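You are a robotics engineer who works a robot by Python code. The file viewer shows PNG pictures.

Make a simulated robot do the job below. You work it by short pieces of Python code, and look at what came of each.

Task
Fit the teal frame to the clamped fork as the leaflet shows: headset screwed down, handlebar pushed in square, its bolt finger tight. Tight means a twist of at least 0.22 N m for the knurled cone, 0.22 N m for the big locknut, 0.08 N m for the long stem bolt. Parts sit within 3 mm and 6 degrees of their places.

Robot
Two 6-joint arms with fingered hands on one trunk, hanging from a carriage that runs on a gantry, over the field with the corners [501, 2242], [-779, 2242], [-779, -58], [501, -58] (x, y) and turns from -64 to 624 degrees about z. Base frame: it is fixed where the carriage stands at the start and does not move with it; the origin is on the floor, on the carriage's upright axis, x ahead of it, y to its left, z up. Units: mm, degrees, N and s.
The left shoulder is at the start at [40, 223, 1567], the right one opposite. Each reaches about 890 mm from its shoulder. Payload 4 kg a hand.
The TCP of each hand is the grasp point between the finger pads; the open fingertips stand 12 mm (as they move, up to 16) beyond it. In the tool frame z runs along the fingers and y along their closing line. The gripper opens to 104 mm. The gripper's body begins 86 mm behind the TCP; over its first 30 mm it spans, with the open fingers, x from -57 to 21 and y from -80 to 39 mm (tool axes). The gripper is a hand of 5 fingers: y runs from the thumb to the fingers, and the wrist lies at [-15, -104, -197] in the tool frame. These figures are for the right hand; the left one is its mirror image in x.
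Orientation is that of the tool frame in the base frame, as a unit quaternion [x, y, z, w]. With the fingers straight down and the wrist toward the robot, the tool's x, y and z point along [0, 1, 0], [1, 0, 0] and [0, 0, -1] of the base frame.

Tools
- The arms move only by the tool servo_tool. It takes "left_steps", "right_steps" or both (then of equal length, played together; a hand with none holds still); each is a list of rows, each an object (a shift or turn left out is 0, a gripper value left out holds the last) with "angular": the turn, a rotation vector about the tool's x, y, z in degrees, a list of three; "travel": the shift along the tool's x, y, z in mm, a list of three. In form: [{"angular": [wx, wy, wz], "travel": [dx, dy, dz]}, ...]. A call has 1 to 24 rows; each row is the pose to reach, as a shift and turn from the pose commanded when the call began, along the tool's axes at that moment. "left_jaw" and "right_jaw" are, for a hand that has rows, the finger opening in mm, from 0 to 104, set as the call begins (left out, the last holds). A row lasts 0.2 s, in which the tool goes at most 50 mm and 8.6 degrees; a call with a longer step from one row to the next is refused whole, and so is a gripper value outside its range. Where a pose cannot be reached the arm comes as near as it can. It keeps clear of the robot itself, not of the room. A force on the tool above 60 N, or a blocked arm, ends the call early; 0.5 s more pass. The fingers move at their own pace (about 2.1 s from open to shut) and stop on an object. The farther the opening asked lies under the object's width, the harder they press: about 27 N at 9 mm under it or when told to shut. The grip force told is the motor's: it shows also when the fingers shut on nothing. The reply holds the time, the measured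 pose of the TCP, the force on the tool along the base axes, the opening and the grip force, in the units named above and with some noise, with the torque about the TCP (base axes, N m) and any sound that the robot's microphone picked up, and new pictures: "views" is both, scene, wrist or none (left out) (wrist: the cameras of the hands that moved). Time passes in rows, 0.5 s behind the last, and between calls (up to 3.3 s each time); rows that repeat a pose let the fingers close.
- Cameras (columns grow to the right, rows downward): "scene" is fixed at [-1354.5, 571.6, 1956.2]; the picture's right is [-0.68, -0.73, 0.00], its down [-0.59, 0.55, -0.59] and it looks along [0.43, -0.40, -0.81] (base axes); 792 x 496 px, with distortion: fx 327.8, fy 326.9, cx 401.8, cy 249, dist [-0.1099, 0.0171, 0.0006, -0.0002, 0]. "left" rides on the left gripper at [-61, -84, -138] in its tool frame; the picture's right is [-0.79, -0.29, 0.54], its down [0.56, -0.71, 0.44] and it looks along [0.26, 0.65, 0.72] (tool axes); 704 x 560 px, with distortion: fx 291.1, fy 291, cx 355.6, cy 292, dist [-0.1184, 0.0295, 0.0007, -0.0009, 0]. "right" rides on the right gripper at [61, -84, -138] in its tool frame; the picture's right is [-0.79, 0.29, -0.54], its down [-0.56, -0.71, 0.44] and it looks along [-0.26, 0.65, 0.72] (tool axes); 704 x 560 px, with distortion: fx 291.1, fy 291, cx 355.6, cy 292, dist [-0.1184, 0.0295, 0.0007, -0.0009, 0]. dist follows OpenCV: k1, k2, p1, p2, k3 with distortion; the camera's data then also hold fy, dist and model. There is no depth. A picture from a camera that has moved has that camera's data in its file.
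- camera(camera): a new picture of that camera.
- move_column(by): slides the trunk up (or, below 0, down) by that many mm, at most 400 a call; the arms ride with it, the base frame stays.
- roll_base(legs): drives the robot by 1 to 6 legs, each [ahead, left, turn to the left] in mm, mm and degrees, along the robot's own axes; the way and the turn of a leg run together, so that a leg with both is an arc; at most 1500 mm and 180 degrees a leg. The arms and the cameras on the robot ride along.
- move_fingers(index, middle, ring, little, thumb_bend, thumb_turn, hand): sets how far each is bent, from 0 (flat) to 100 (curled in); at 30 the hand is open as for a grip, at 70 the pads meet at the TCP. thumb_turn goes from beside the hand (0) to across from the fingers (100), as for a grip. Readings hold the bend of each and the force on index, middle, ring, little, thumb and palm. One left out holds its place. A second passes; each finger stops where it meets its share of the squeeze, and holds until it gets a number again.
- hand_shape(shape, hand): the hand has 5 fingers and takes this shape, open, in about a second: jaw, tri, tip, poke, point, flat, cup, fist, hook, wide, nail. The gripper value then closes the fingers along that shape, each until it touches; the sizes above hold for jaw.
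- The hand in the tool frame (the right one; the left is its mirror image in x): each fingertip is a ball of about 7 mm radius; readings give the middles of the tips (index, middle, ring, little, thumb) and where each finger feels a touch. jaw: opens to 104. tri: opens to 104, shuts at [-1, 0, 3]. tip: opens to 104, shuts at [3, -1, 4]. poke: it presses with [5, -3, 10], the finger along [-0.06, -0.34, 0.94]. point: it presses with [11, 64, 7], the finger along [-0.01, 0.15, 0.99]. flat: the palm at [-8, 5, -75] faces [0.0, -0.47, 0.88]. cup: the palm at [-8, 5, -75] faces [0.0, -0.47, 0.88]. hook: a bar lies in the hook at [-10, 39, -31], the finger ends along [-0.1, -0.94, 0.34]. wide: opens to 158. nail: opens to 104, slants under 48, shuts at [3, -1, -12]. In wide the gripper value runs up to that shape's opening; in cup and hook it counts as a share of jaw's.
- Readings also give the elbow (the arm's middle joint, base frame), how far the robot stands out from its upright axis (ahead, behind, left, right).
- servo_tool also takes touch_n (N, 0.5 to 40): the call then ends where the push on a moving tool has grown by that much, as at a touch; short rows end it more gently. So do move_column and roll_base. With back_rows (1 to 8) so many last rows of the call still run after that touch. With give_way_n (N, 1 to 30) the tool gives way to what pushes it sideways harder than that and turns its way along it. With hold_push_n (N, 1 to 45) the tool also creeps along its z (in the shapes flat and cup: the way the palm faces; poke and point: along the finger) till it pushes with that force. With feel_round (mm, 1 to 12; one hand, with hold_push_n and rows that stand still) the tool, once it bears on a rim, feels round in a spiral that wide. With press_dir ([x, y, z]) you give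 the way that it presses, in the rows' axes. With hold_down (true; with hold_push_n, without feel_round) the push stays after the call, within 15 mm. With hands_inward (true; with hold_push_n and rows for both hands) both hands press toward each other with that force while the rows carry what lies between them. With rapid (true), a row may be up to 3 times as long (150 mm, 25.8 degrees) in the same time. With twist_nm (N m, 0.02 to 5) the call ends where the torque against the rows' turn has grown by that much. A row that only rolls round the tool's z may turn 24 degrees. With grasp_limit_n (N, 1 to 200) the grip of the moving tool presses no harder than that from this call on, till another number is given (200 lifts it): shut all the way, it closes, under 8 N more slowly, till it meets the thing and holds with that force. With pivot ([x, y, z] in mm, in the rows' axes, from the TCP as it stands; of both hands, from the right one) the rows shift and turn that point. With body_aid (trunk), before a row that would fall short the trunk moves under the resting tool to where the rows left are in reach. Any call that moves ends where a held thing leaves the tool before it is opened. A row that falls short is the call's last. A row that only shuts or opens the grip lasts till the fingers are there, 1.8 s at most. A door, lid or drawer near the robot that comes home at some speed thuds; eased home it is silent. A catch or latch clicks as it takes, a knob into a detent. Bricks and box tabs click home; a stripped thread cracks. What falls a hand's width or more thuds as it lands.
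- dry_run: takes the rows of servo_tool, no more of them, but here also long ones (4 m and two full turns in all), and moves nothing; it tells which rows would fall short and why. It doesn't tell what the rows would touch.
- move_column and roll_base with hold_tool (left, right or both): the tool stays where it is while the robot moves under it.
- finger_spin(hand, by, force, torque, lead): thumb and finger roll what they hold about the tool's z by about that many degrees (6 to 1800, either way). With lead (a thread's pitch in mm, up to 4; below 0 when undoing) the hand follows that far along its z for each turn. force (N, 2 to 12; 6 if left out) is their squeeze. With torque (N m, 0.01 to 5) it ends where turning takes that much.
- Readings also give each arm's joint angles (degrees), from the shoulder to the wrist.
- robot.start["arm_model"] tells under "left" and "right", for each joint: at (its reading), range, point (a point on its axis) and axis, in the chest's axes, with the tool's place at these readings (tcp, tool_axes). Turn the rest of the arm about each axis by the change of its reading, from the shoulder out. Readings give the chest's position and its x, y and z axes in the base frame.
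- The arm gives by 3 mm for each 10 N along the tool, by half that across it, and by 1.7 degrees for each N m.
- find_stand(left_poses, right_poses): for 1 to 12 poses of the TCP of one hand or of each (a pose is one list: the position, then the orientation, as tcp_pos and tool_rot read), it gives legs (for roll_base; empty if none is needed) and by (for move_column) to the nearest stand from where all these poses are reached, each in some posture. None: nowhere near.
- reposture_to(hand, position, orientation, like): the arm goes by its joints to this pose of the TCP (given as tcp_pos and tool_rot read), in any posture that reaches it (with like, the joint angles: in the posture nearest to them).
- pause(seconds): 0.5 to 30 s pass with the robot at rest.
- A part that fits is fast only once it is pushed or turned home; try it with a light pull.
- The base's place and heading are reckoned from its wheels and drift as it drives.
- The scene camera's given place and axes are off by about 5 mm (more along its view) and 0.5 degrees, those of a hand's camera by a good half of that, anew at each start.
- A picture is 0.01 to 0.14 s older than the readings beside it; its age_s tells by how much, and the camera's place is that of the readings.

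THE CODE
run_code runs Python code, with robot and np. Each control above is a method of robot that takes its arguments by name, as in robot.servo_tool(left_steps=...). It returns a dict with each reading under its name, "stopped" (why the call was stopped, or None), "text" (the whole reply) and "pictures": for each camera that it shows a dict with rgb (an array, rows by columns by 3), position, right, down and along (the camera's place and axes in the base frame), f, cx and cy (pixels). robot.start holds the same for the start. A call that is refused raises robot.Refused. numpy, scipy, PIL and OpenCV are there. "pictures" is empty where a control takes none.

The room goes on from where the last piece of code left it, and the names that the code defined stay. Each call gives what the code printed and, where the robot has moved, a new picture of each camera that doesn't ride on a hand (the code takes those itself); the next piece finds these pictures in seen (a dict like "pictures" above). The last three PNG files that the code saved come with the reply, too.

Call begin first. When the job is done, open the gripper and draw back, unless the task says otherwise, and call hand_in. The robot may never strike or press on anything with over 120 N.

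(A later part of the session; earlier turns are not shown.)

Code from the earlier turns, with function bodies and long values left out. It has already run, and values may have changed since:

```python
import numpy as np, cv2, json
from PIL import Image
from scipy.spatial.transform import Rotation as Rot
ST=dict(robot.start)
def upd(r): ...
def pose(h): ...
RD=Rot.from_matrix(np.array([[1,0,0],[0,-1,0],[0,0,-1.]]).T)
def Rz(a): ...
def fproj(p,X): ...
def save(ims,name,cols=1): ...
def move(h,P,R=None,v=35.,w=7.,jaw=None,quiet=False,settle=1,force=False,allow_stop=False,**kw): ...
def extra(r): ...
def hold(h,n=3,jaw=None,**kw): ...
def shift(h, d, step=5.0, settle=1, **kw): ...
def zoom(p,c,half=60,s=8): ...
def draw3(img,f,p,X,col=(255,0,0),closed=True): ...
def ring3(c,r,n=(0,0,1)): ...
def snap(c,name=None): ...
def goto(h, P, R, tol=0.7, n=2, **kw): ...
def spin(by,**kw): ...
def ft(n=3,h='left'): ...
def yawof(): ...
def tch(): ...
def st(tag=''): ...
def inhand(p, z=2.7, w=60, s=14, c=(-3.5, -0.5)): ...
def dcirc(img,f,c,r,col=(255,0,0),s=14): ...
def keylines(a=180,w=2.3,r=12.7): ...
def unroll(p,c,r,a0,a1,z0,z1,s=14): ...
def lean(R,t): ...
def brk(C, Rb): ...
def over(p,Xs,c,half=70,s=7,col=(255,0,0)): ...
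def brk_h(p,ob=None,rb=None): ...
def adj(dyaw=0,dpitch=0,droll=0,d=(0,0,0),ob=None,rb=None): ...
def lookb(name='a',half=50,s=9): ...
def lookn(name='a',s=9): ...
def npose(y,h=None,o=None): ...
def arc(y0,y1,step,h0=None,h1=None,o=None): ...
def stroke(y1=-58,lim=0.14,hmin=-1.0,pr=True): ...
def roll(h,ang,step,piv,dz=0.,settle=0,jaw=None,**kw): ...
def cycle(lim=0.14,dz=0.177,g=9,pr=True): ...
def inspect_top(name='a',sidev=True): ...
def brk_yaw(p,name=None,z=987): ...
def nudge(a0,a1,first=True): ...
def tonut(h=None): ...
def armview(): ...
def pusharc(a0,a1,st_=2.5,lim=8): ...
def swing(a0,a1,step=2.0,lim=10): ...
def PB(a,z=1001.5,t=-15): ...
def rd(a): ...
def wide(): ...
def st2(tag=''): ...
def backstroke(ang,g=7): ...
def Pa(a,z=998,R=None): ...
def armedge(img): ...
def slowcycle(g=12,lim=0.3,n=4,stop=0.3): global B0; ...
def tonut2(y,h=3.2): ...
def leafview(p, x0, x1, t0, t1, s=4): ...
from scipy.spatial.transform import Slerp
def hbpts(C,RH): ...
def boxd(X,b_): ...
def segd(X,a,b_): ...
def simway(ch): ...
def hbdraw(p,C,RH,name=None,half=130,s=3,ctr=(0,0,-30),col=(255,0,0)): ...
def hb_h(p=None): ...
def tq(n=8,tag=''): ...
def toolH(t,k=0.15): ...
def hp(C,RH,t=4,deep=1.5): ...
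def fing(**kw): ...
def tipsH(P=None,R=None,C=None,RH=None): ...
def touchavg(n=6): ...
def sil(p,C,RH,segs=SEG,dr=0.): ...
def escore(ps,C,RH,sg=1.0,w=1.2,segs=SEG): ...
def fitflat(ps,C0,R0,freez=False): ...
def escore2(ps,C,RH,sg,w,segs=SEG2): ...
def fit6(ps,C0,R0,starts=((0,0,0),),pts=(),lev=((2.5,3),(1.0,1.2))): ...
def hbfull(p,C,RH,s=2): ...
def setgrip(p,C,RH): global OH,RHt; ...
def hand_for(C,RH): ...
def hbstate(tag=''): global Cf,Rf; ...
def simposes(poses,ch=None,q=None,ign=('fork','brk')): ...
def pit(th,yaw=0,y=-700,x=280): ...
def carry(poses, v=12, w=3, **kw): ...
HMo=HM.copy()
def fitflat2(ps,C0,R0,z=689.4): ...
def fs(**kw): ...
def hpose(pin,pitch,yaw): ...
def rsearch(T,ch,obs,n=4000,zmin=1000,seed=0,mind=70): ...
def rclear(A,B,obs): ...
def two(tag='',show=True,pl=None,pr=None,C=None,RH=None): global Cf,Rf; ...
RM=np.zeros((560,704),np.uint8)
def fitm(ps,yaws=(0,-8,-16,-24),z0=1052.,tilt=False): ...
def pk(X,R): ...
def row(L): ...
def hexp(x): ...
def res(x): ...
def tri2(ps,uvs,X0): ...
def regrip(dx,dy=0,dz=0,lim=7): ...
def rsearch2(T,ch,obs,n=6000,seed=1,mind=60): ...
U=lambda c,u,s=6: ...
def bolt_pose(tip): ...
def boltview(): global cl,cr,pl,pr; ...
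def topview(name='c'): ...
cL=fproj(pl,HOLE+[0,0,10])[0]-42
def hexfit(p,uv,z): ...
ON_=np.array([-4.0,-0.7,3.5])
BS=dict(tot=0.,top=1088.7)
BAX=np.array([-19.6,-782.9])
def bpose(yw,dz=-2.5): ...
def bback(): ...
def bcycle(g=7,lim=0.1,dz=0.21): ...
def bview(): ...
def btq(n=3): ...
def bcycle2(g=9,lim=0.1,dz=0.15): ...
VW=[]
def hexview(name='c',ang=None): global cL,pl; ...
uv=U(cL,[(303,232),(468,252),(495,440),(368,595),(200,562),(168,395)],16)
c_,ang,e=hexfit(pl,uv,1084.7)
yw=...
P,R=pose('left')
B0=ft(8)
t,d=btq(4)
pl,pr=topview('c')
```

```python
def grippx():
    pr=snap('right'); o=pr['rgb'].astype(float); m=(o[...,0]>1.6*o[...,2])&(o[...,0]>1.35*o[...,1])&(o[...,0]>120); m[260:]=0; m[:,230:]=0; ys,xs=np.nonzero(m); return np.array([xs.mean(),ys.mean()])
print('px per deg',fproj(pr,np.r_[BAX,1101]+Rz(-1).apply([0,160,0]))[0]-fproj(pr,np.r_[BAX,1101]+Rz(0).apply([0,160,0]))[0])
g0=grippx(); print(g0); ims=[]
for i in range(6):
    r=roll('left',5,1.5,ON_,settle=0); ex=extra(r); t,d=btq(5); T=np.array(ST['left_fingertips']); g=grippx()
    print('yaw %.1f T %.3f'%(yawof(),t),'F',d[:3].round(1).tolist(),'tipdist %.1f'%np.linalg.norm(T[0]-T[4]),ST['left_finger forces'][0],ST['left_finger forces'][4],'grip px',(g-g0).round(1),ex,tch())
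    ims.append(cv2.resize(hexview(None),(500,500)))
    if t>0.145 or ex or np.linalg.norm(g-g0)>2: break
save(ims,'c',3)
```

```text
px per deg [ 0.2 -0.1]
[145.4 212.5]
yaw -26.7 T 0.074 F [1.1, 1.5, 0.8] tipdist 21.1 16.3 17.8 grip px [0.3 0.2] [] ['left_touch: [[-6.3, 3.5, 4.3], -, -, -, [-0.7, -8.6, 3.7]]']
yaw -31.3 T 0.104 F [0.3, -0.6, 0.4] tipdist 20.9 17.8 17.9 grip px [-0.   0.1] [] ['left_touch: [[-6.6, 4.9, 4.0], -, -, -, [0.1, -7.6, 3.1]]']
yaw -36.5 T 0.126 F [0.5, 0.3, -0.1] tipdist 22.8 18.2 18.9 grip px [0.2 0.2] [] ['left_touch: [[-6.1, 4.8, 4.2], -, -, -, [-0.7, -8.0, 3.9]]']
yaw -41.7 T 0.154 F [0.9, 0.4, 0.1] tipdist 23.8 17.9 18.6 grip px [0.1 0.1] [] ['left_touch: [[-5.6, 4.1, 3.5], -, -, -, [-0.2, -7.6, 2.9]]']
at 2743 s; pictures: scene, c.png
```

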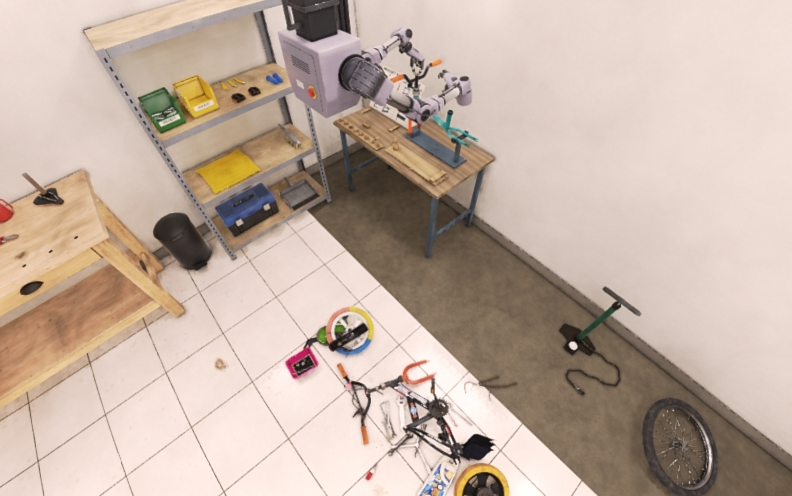

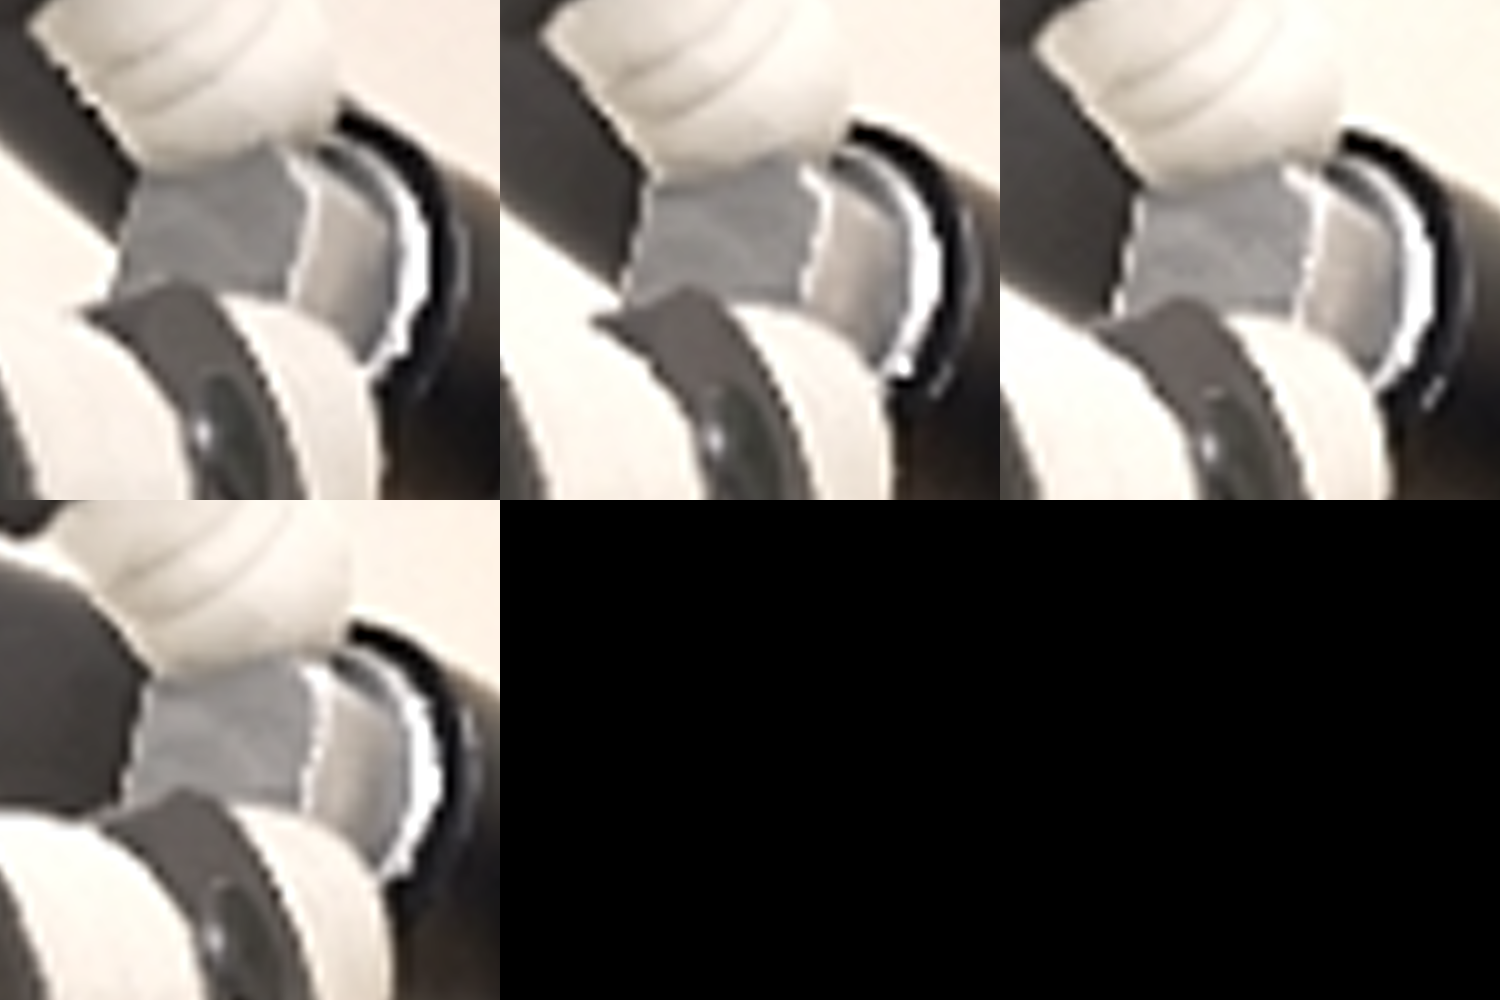

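```python
r=hold('left',4,jaw=28); print(extra(r)); st2()
roll('left',-20,5,ON_,settle=1)
i0=hexview(None,14.)
shift('left',[0,0,70],step=8)
pl=snap('left'); pr=snap('right'); pr['mask']=RM; pl['mask']=HMo
Cm,Rm=fitm([pr,pl],yaws=(1,-4,5))
save([i0],'c')
Image.fromarray(np.hstack([hbfull(pr,Cm,Rm)[150:1000,100:900],hbfull(pl,Cm,Rm)[270:1120,408:1408]])).save('b.png')
```

```text
[]
 2745.2 z 1086.3 gap 28.6 tipdist 41.9 0.0 0.0 F [-0.6, 0.3, -0.9] Tz 0.0 []
left [-17.1, -784.4, 1157.0] F=[-0.2, -0.6, 0.5] T=[0.03, -0.04, 0.0] gap=28.6 ff=[0.0, 0.0, 0.1, 0.1, 0.1, 0.1] stop=None []
fit -198.0 C [ -17.8 -782.8 1050.7] yaw 0.5 tilt [0. 0.]
at 2749 s; pictures: scene, c.png, b.png
```

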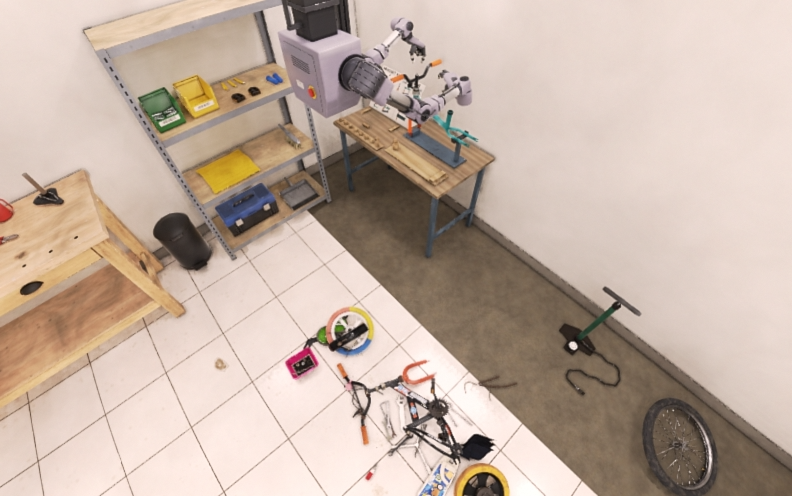

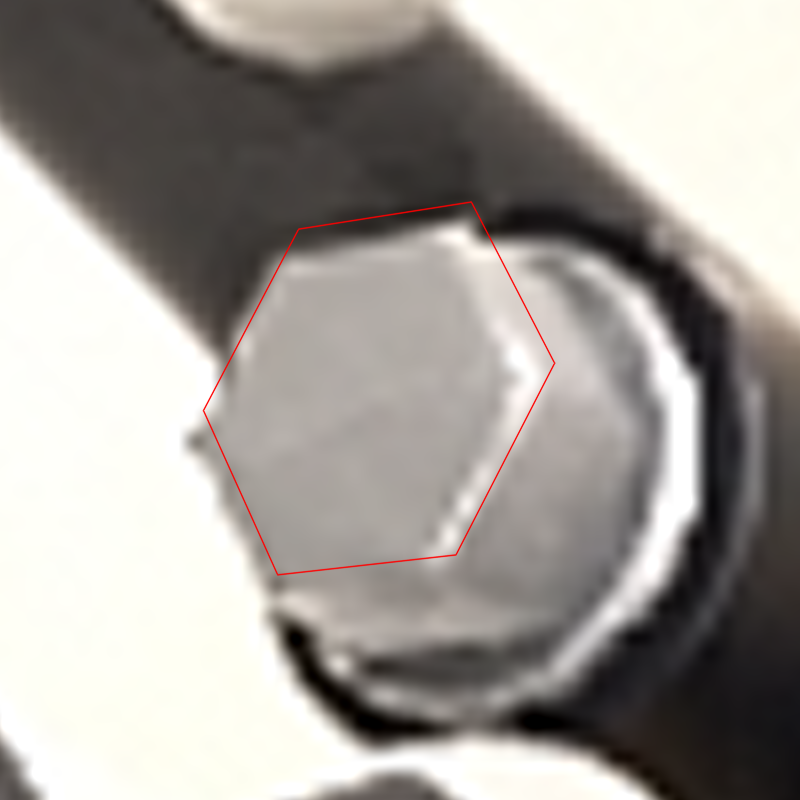

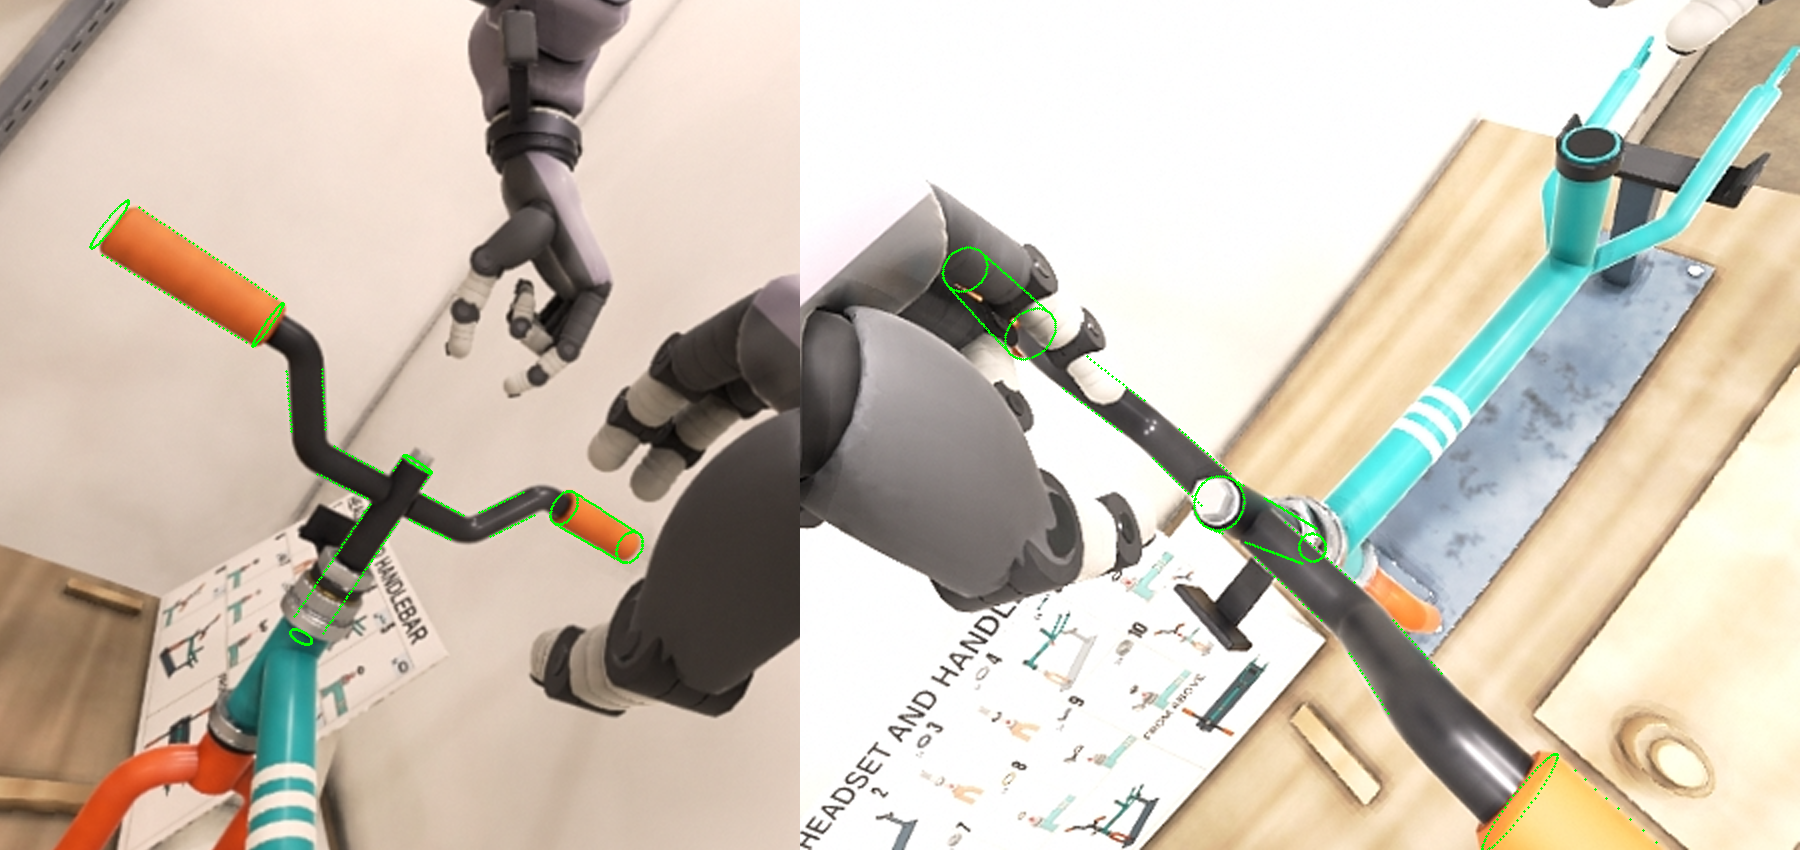

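```python
move('left',[10,-790,1215],Rz(-30)*RD,v=15)
pl=snap('left'); pr=snap('right')
img=cv2.resize(pl['rgb'],None,fx=2,fy=2,interpolation=cv2.INTER_CUBIC); f=lambda uv:(np.array(uv)+.5)*2
c=np.array([-18.3,-783.])
draw3(img,f,pl,np.linspace(np.r_[c[0],c[1]-200,1100.7],np.r_[c[0],c[1]+170,1100.7],30),(0,255,0),False)
draw3(img,f,pl,np.linspace(np.r_[c,964],np.r_[c[0]-400,c[1],964],30),(255,0,0),False)
draw3(img,f,pl,ring3([-295,-783,964],16),(255,0,0))
draw3(img,f,pl,np.array([[35,-803,1010],[41,-803,1010],[41,-763,1010],[35,-763,1010.]]),(255,0,255))
Image.fromarray(img).save('b.png')
i1,f1=zoom(pr,fproj(pr,[-18,-783,960.])[0],110,4); i2,f2=zoom(pl,fproj(pl,[10,-783,1000.])[0],55,8)
draw3(i2,f2,pl,np.array([[35,-803,1010],[41,-803,1010],[41,-763,1010],[35,-763,1010.]]),(255,0,255))
save([i1,i2],'c',2)
```

```text
left at [   8.  -790.8 1215.3] err 2.2mm 0.4deg F=[-0.1, -0.6, 0.0] gap=28.6 stop=None []
at 2750 s; pictures: scene, b.png, c.png
```

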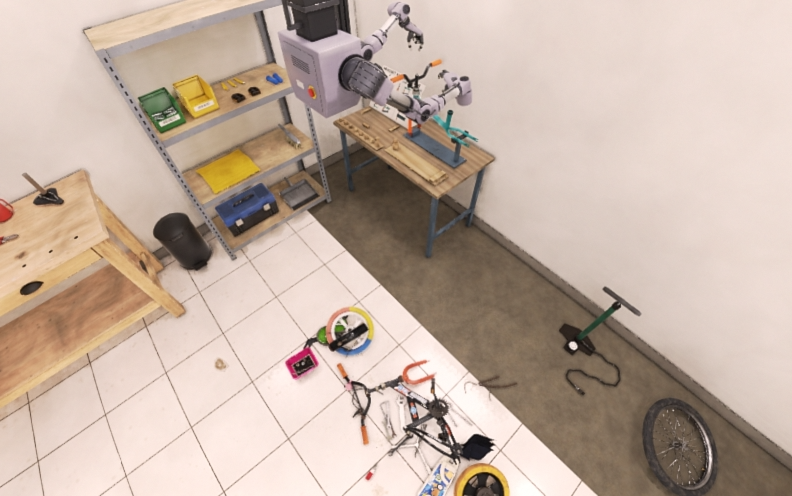

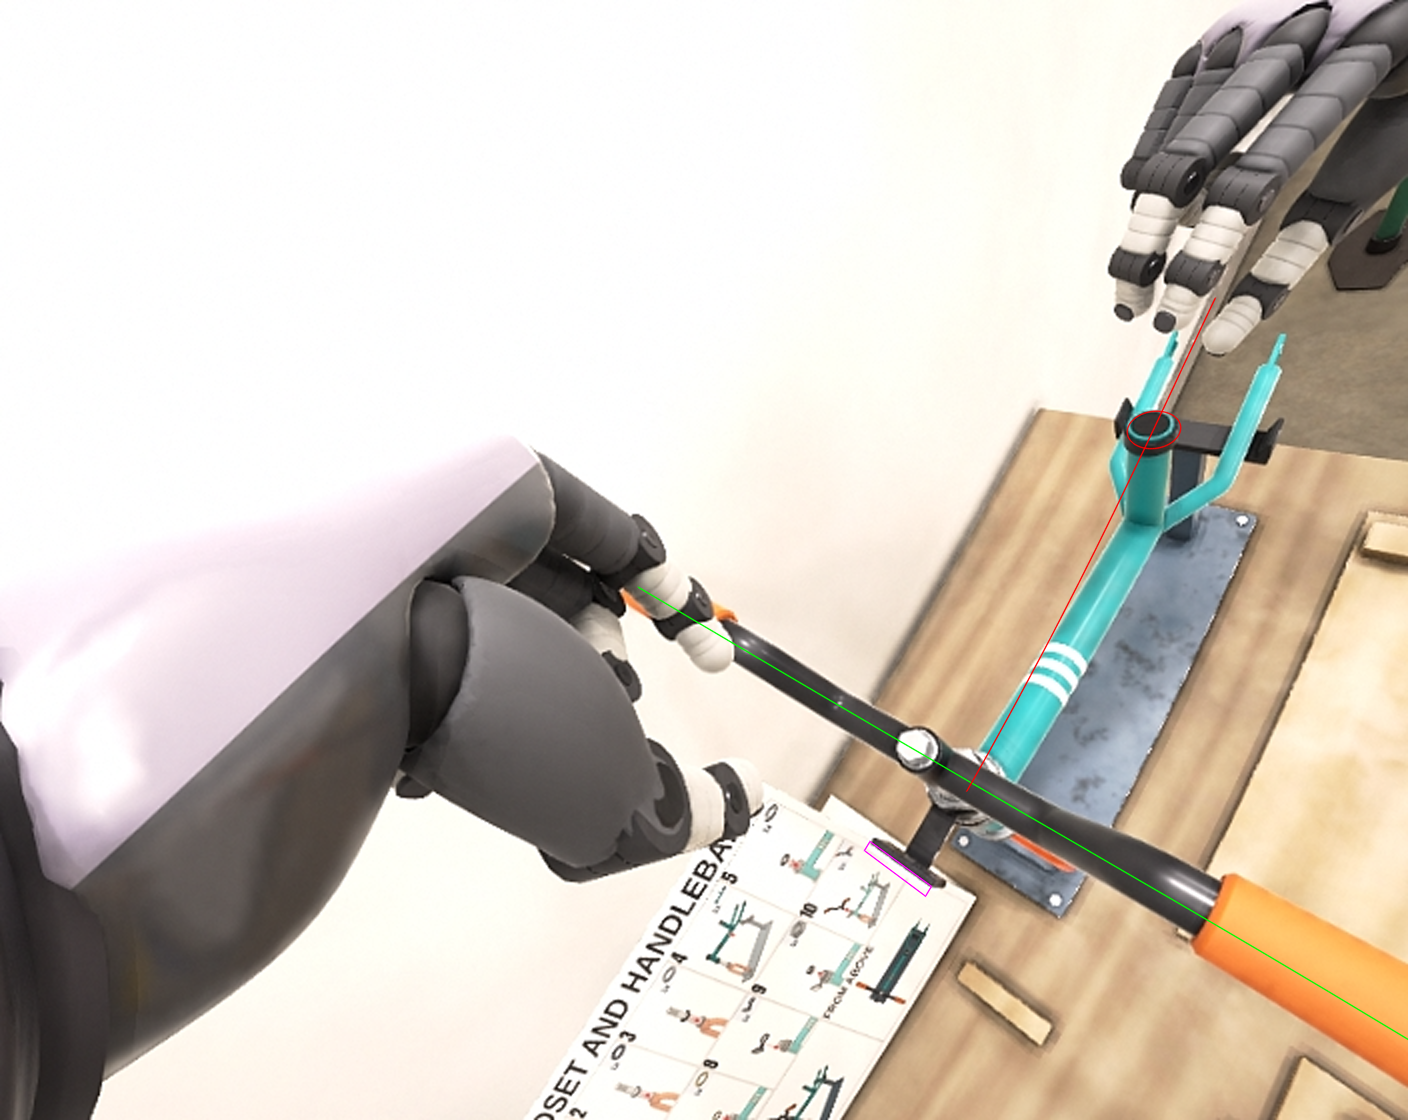

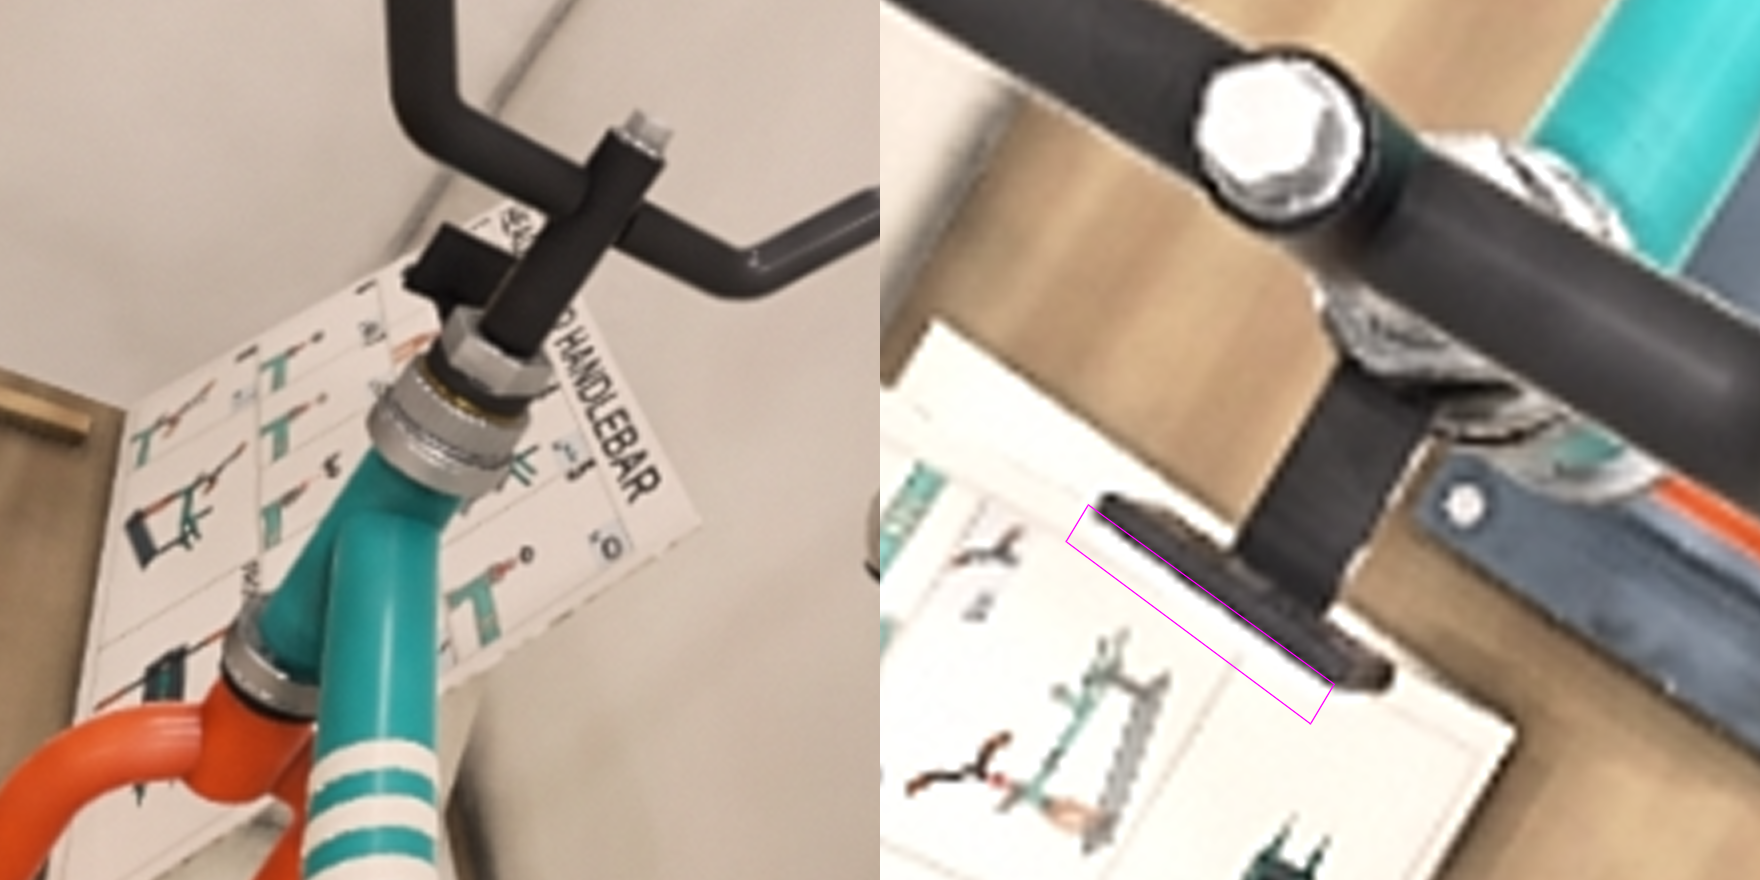

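```python
hold('left',3,jaw=90); hold('right',3,jaw=90)
move('left',[130,-640,1215],Rz(-20)*RD,v=25)
move('left',[150,-500,1080],Rz(-25)*RD,v=25)
Pr,Rr=pose('right'); sl=Slerp([0,1],Rot.concatenate([Rr,Rz(25)*RD]))
move('right',[-400,-640,1140],sl(0.5),v=25,w=6); move('right',[-500,-500,1080],sl(1),v=25,w=6)
upd(robot.pause(seconds=3))
ps=snap('scene'); p00=robot.start['pictures']['scene']
a=cv2.resize(p00['rgb'][0:300,80:530],None,fx=2,fy=2,interpolation=cv2.INTER_CUBIC); b=cv2.resize(ps['rgb'][0:300,80:530],None,fx=2,fy=2,interpolation=cv2.INTER_CUBIC)
save([a,b],'c',2)
pl=snap('left'); pr=snap('right'); Image.fromarray(np.hstack([pl['rgb'],pr['rgb']])).save('b.png')
print(ST['left_finger_gap'],ST['right_finger_gap'],ST['left_tcp_pos'],ST['right_tcp_pos'])
```

```text
left at [ 131.  -640.9 1213. ] err 2.4mm 0.2deg F=[-0.5, 0.9, 0.8] gap=90.4 stop=None []
left at [ 151.  -498.  1081.6] err 2.7mm 0.5deg F=[0.2, 0.6, 0.5] gap=90.4 stop=None []
right at [-401.  -640.5 1141.6] err 2.0mm 0.4deg F=[-0.8, 0.5, -0.6] gap=89.0 stop=None []
right at [-497.9 -499.  1081.1] err 2.6mm 0.5deg F=[0.1, 0.0, -0.5] gap=89.0 stop=None []
90.4 89.0 [ 150.9 -497.6 1081. ] [-498.1 -499.1 1080.4]
at 2765 s; pictures: scene, c.png, b.png
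```

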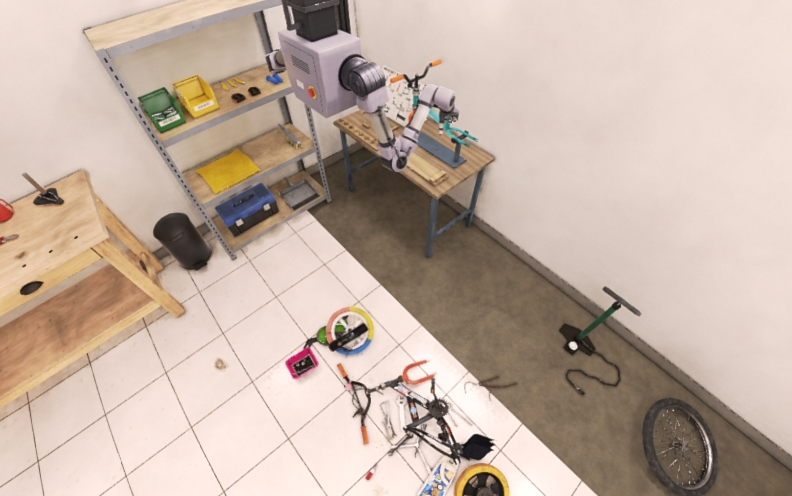

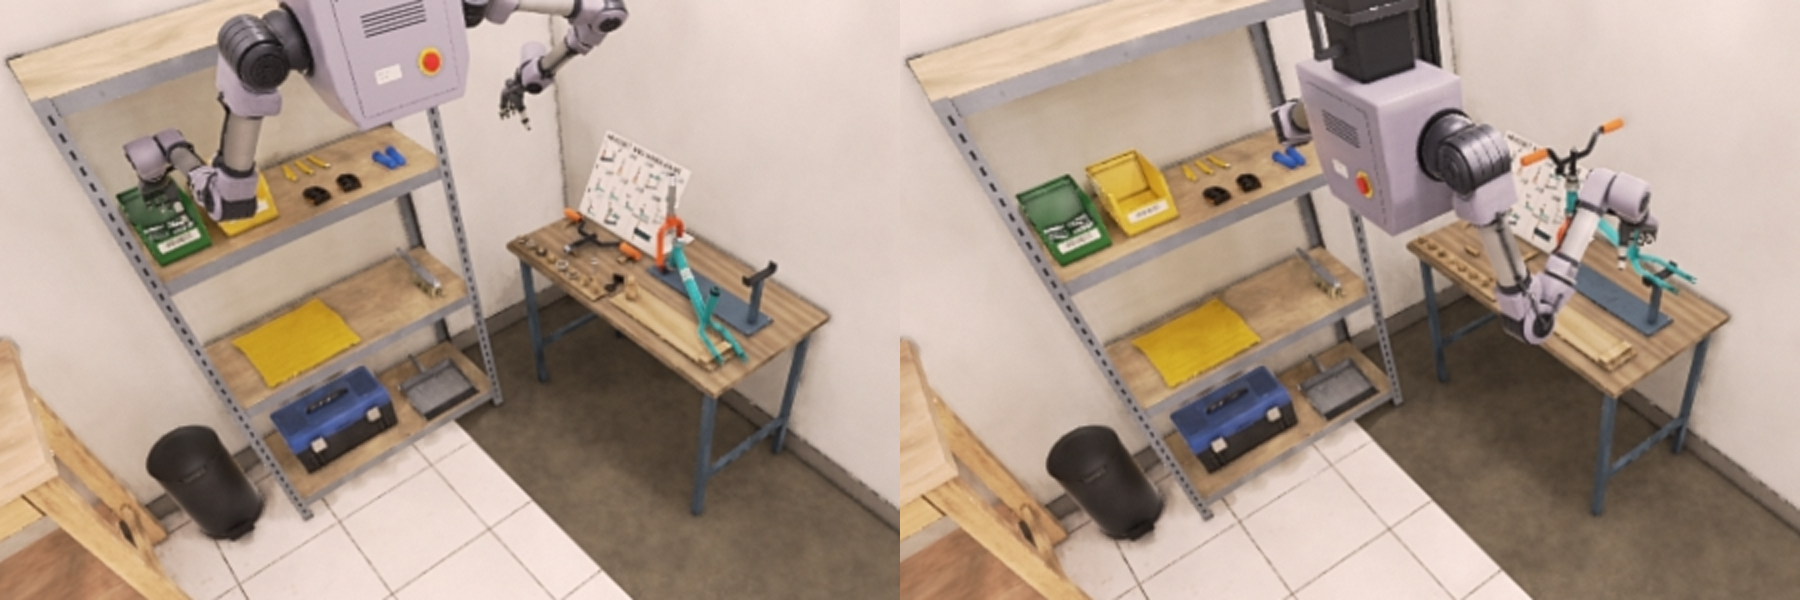

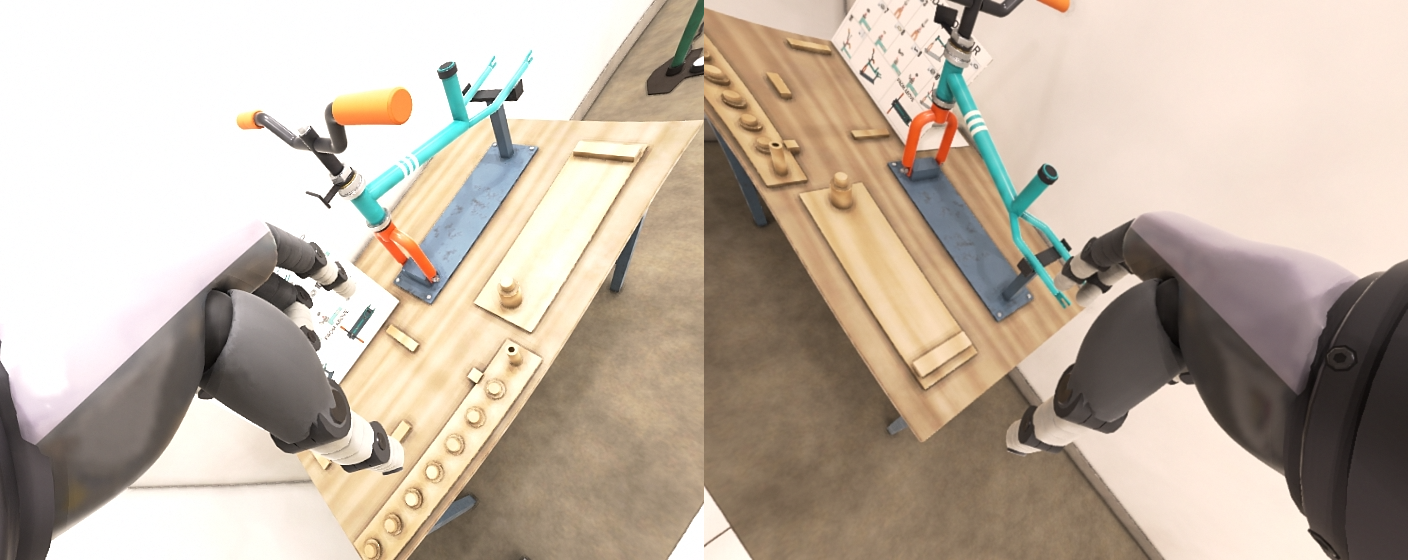

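Request:
hand_in()

```text
Handed in.
```

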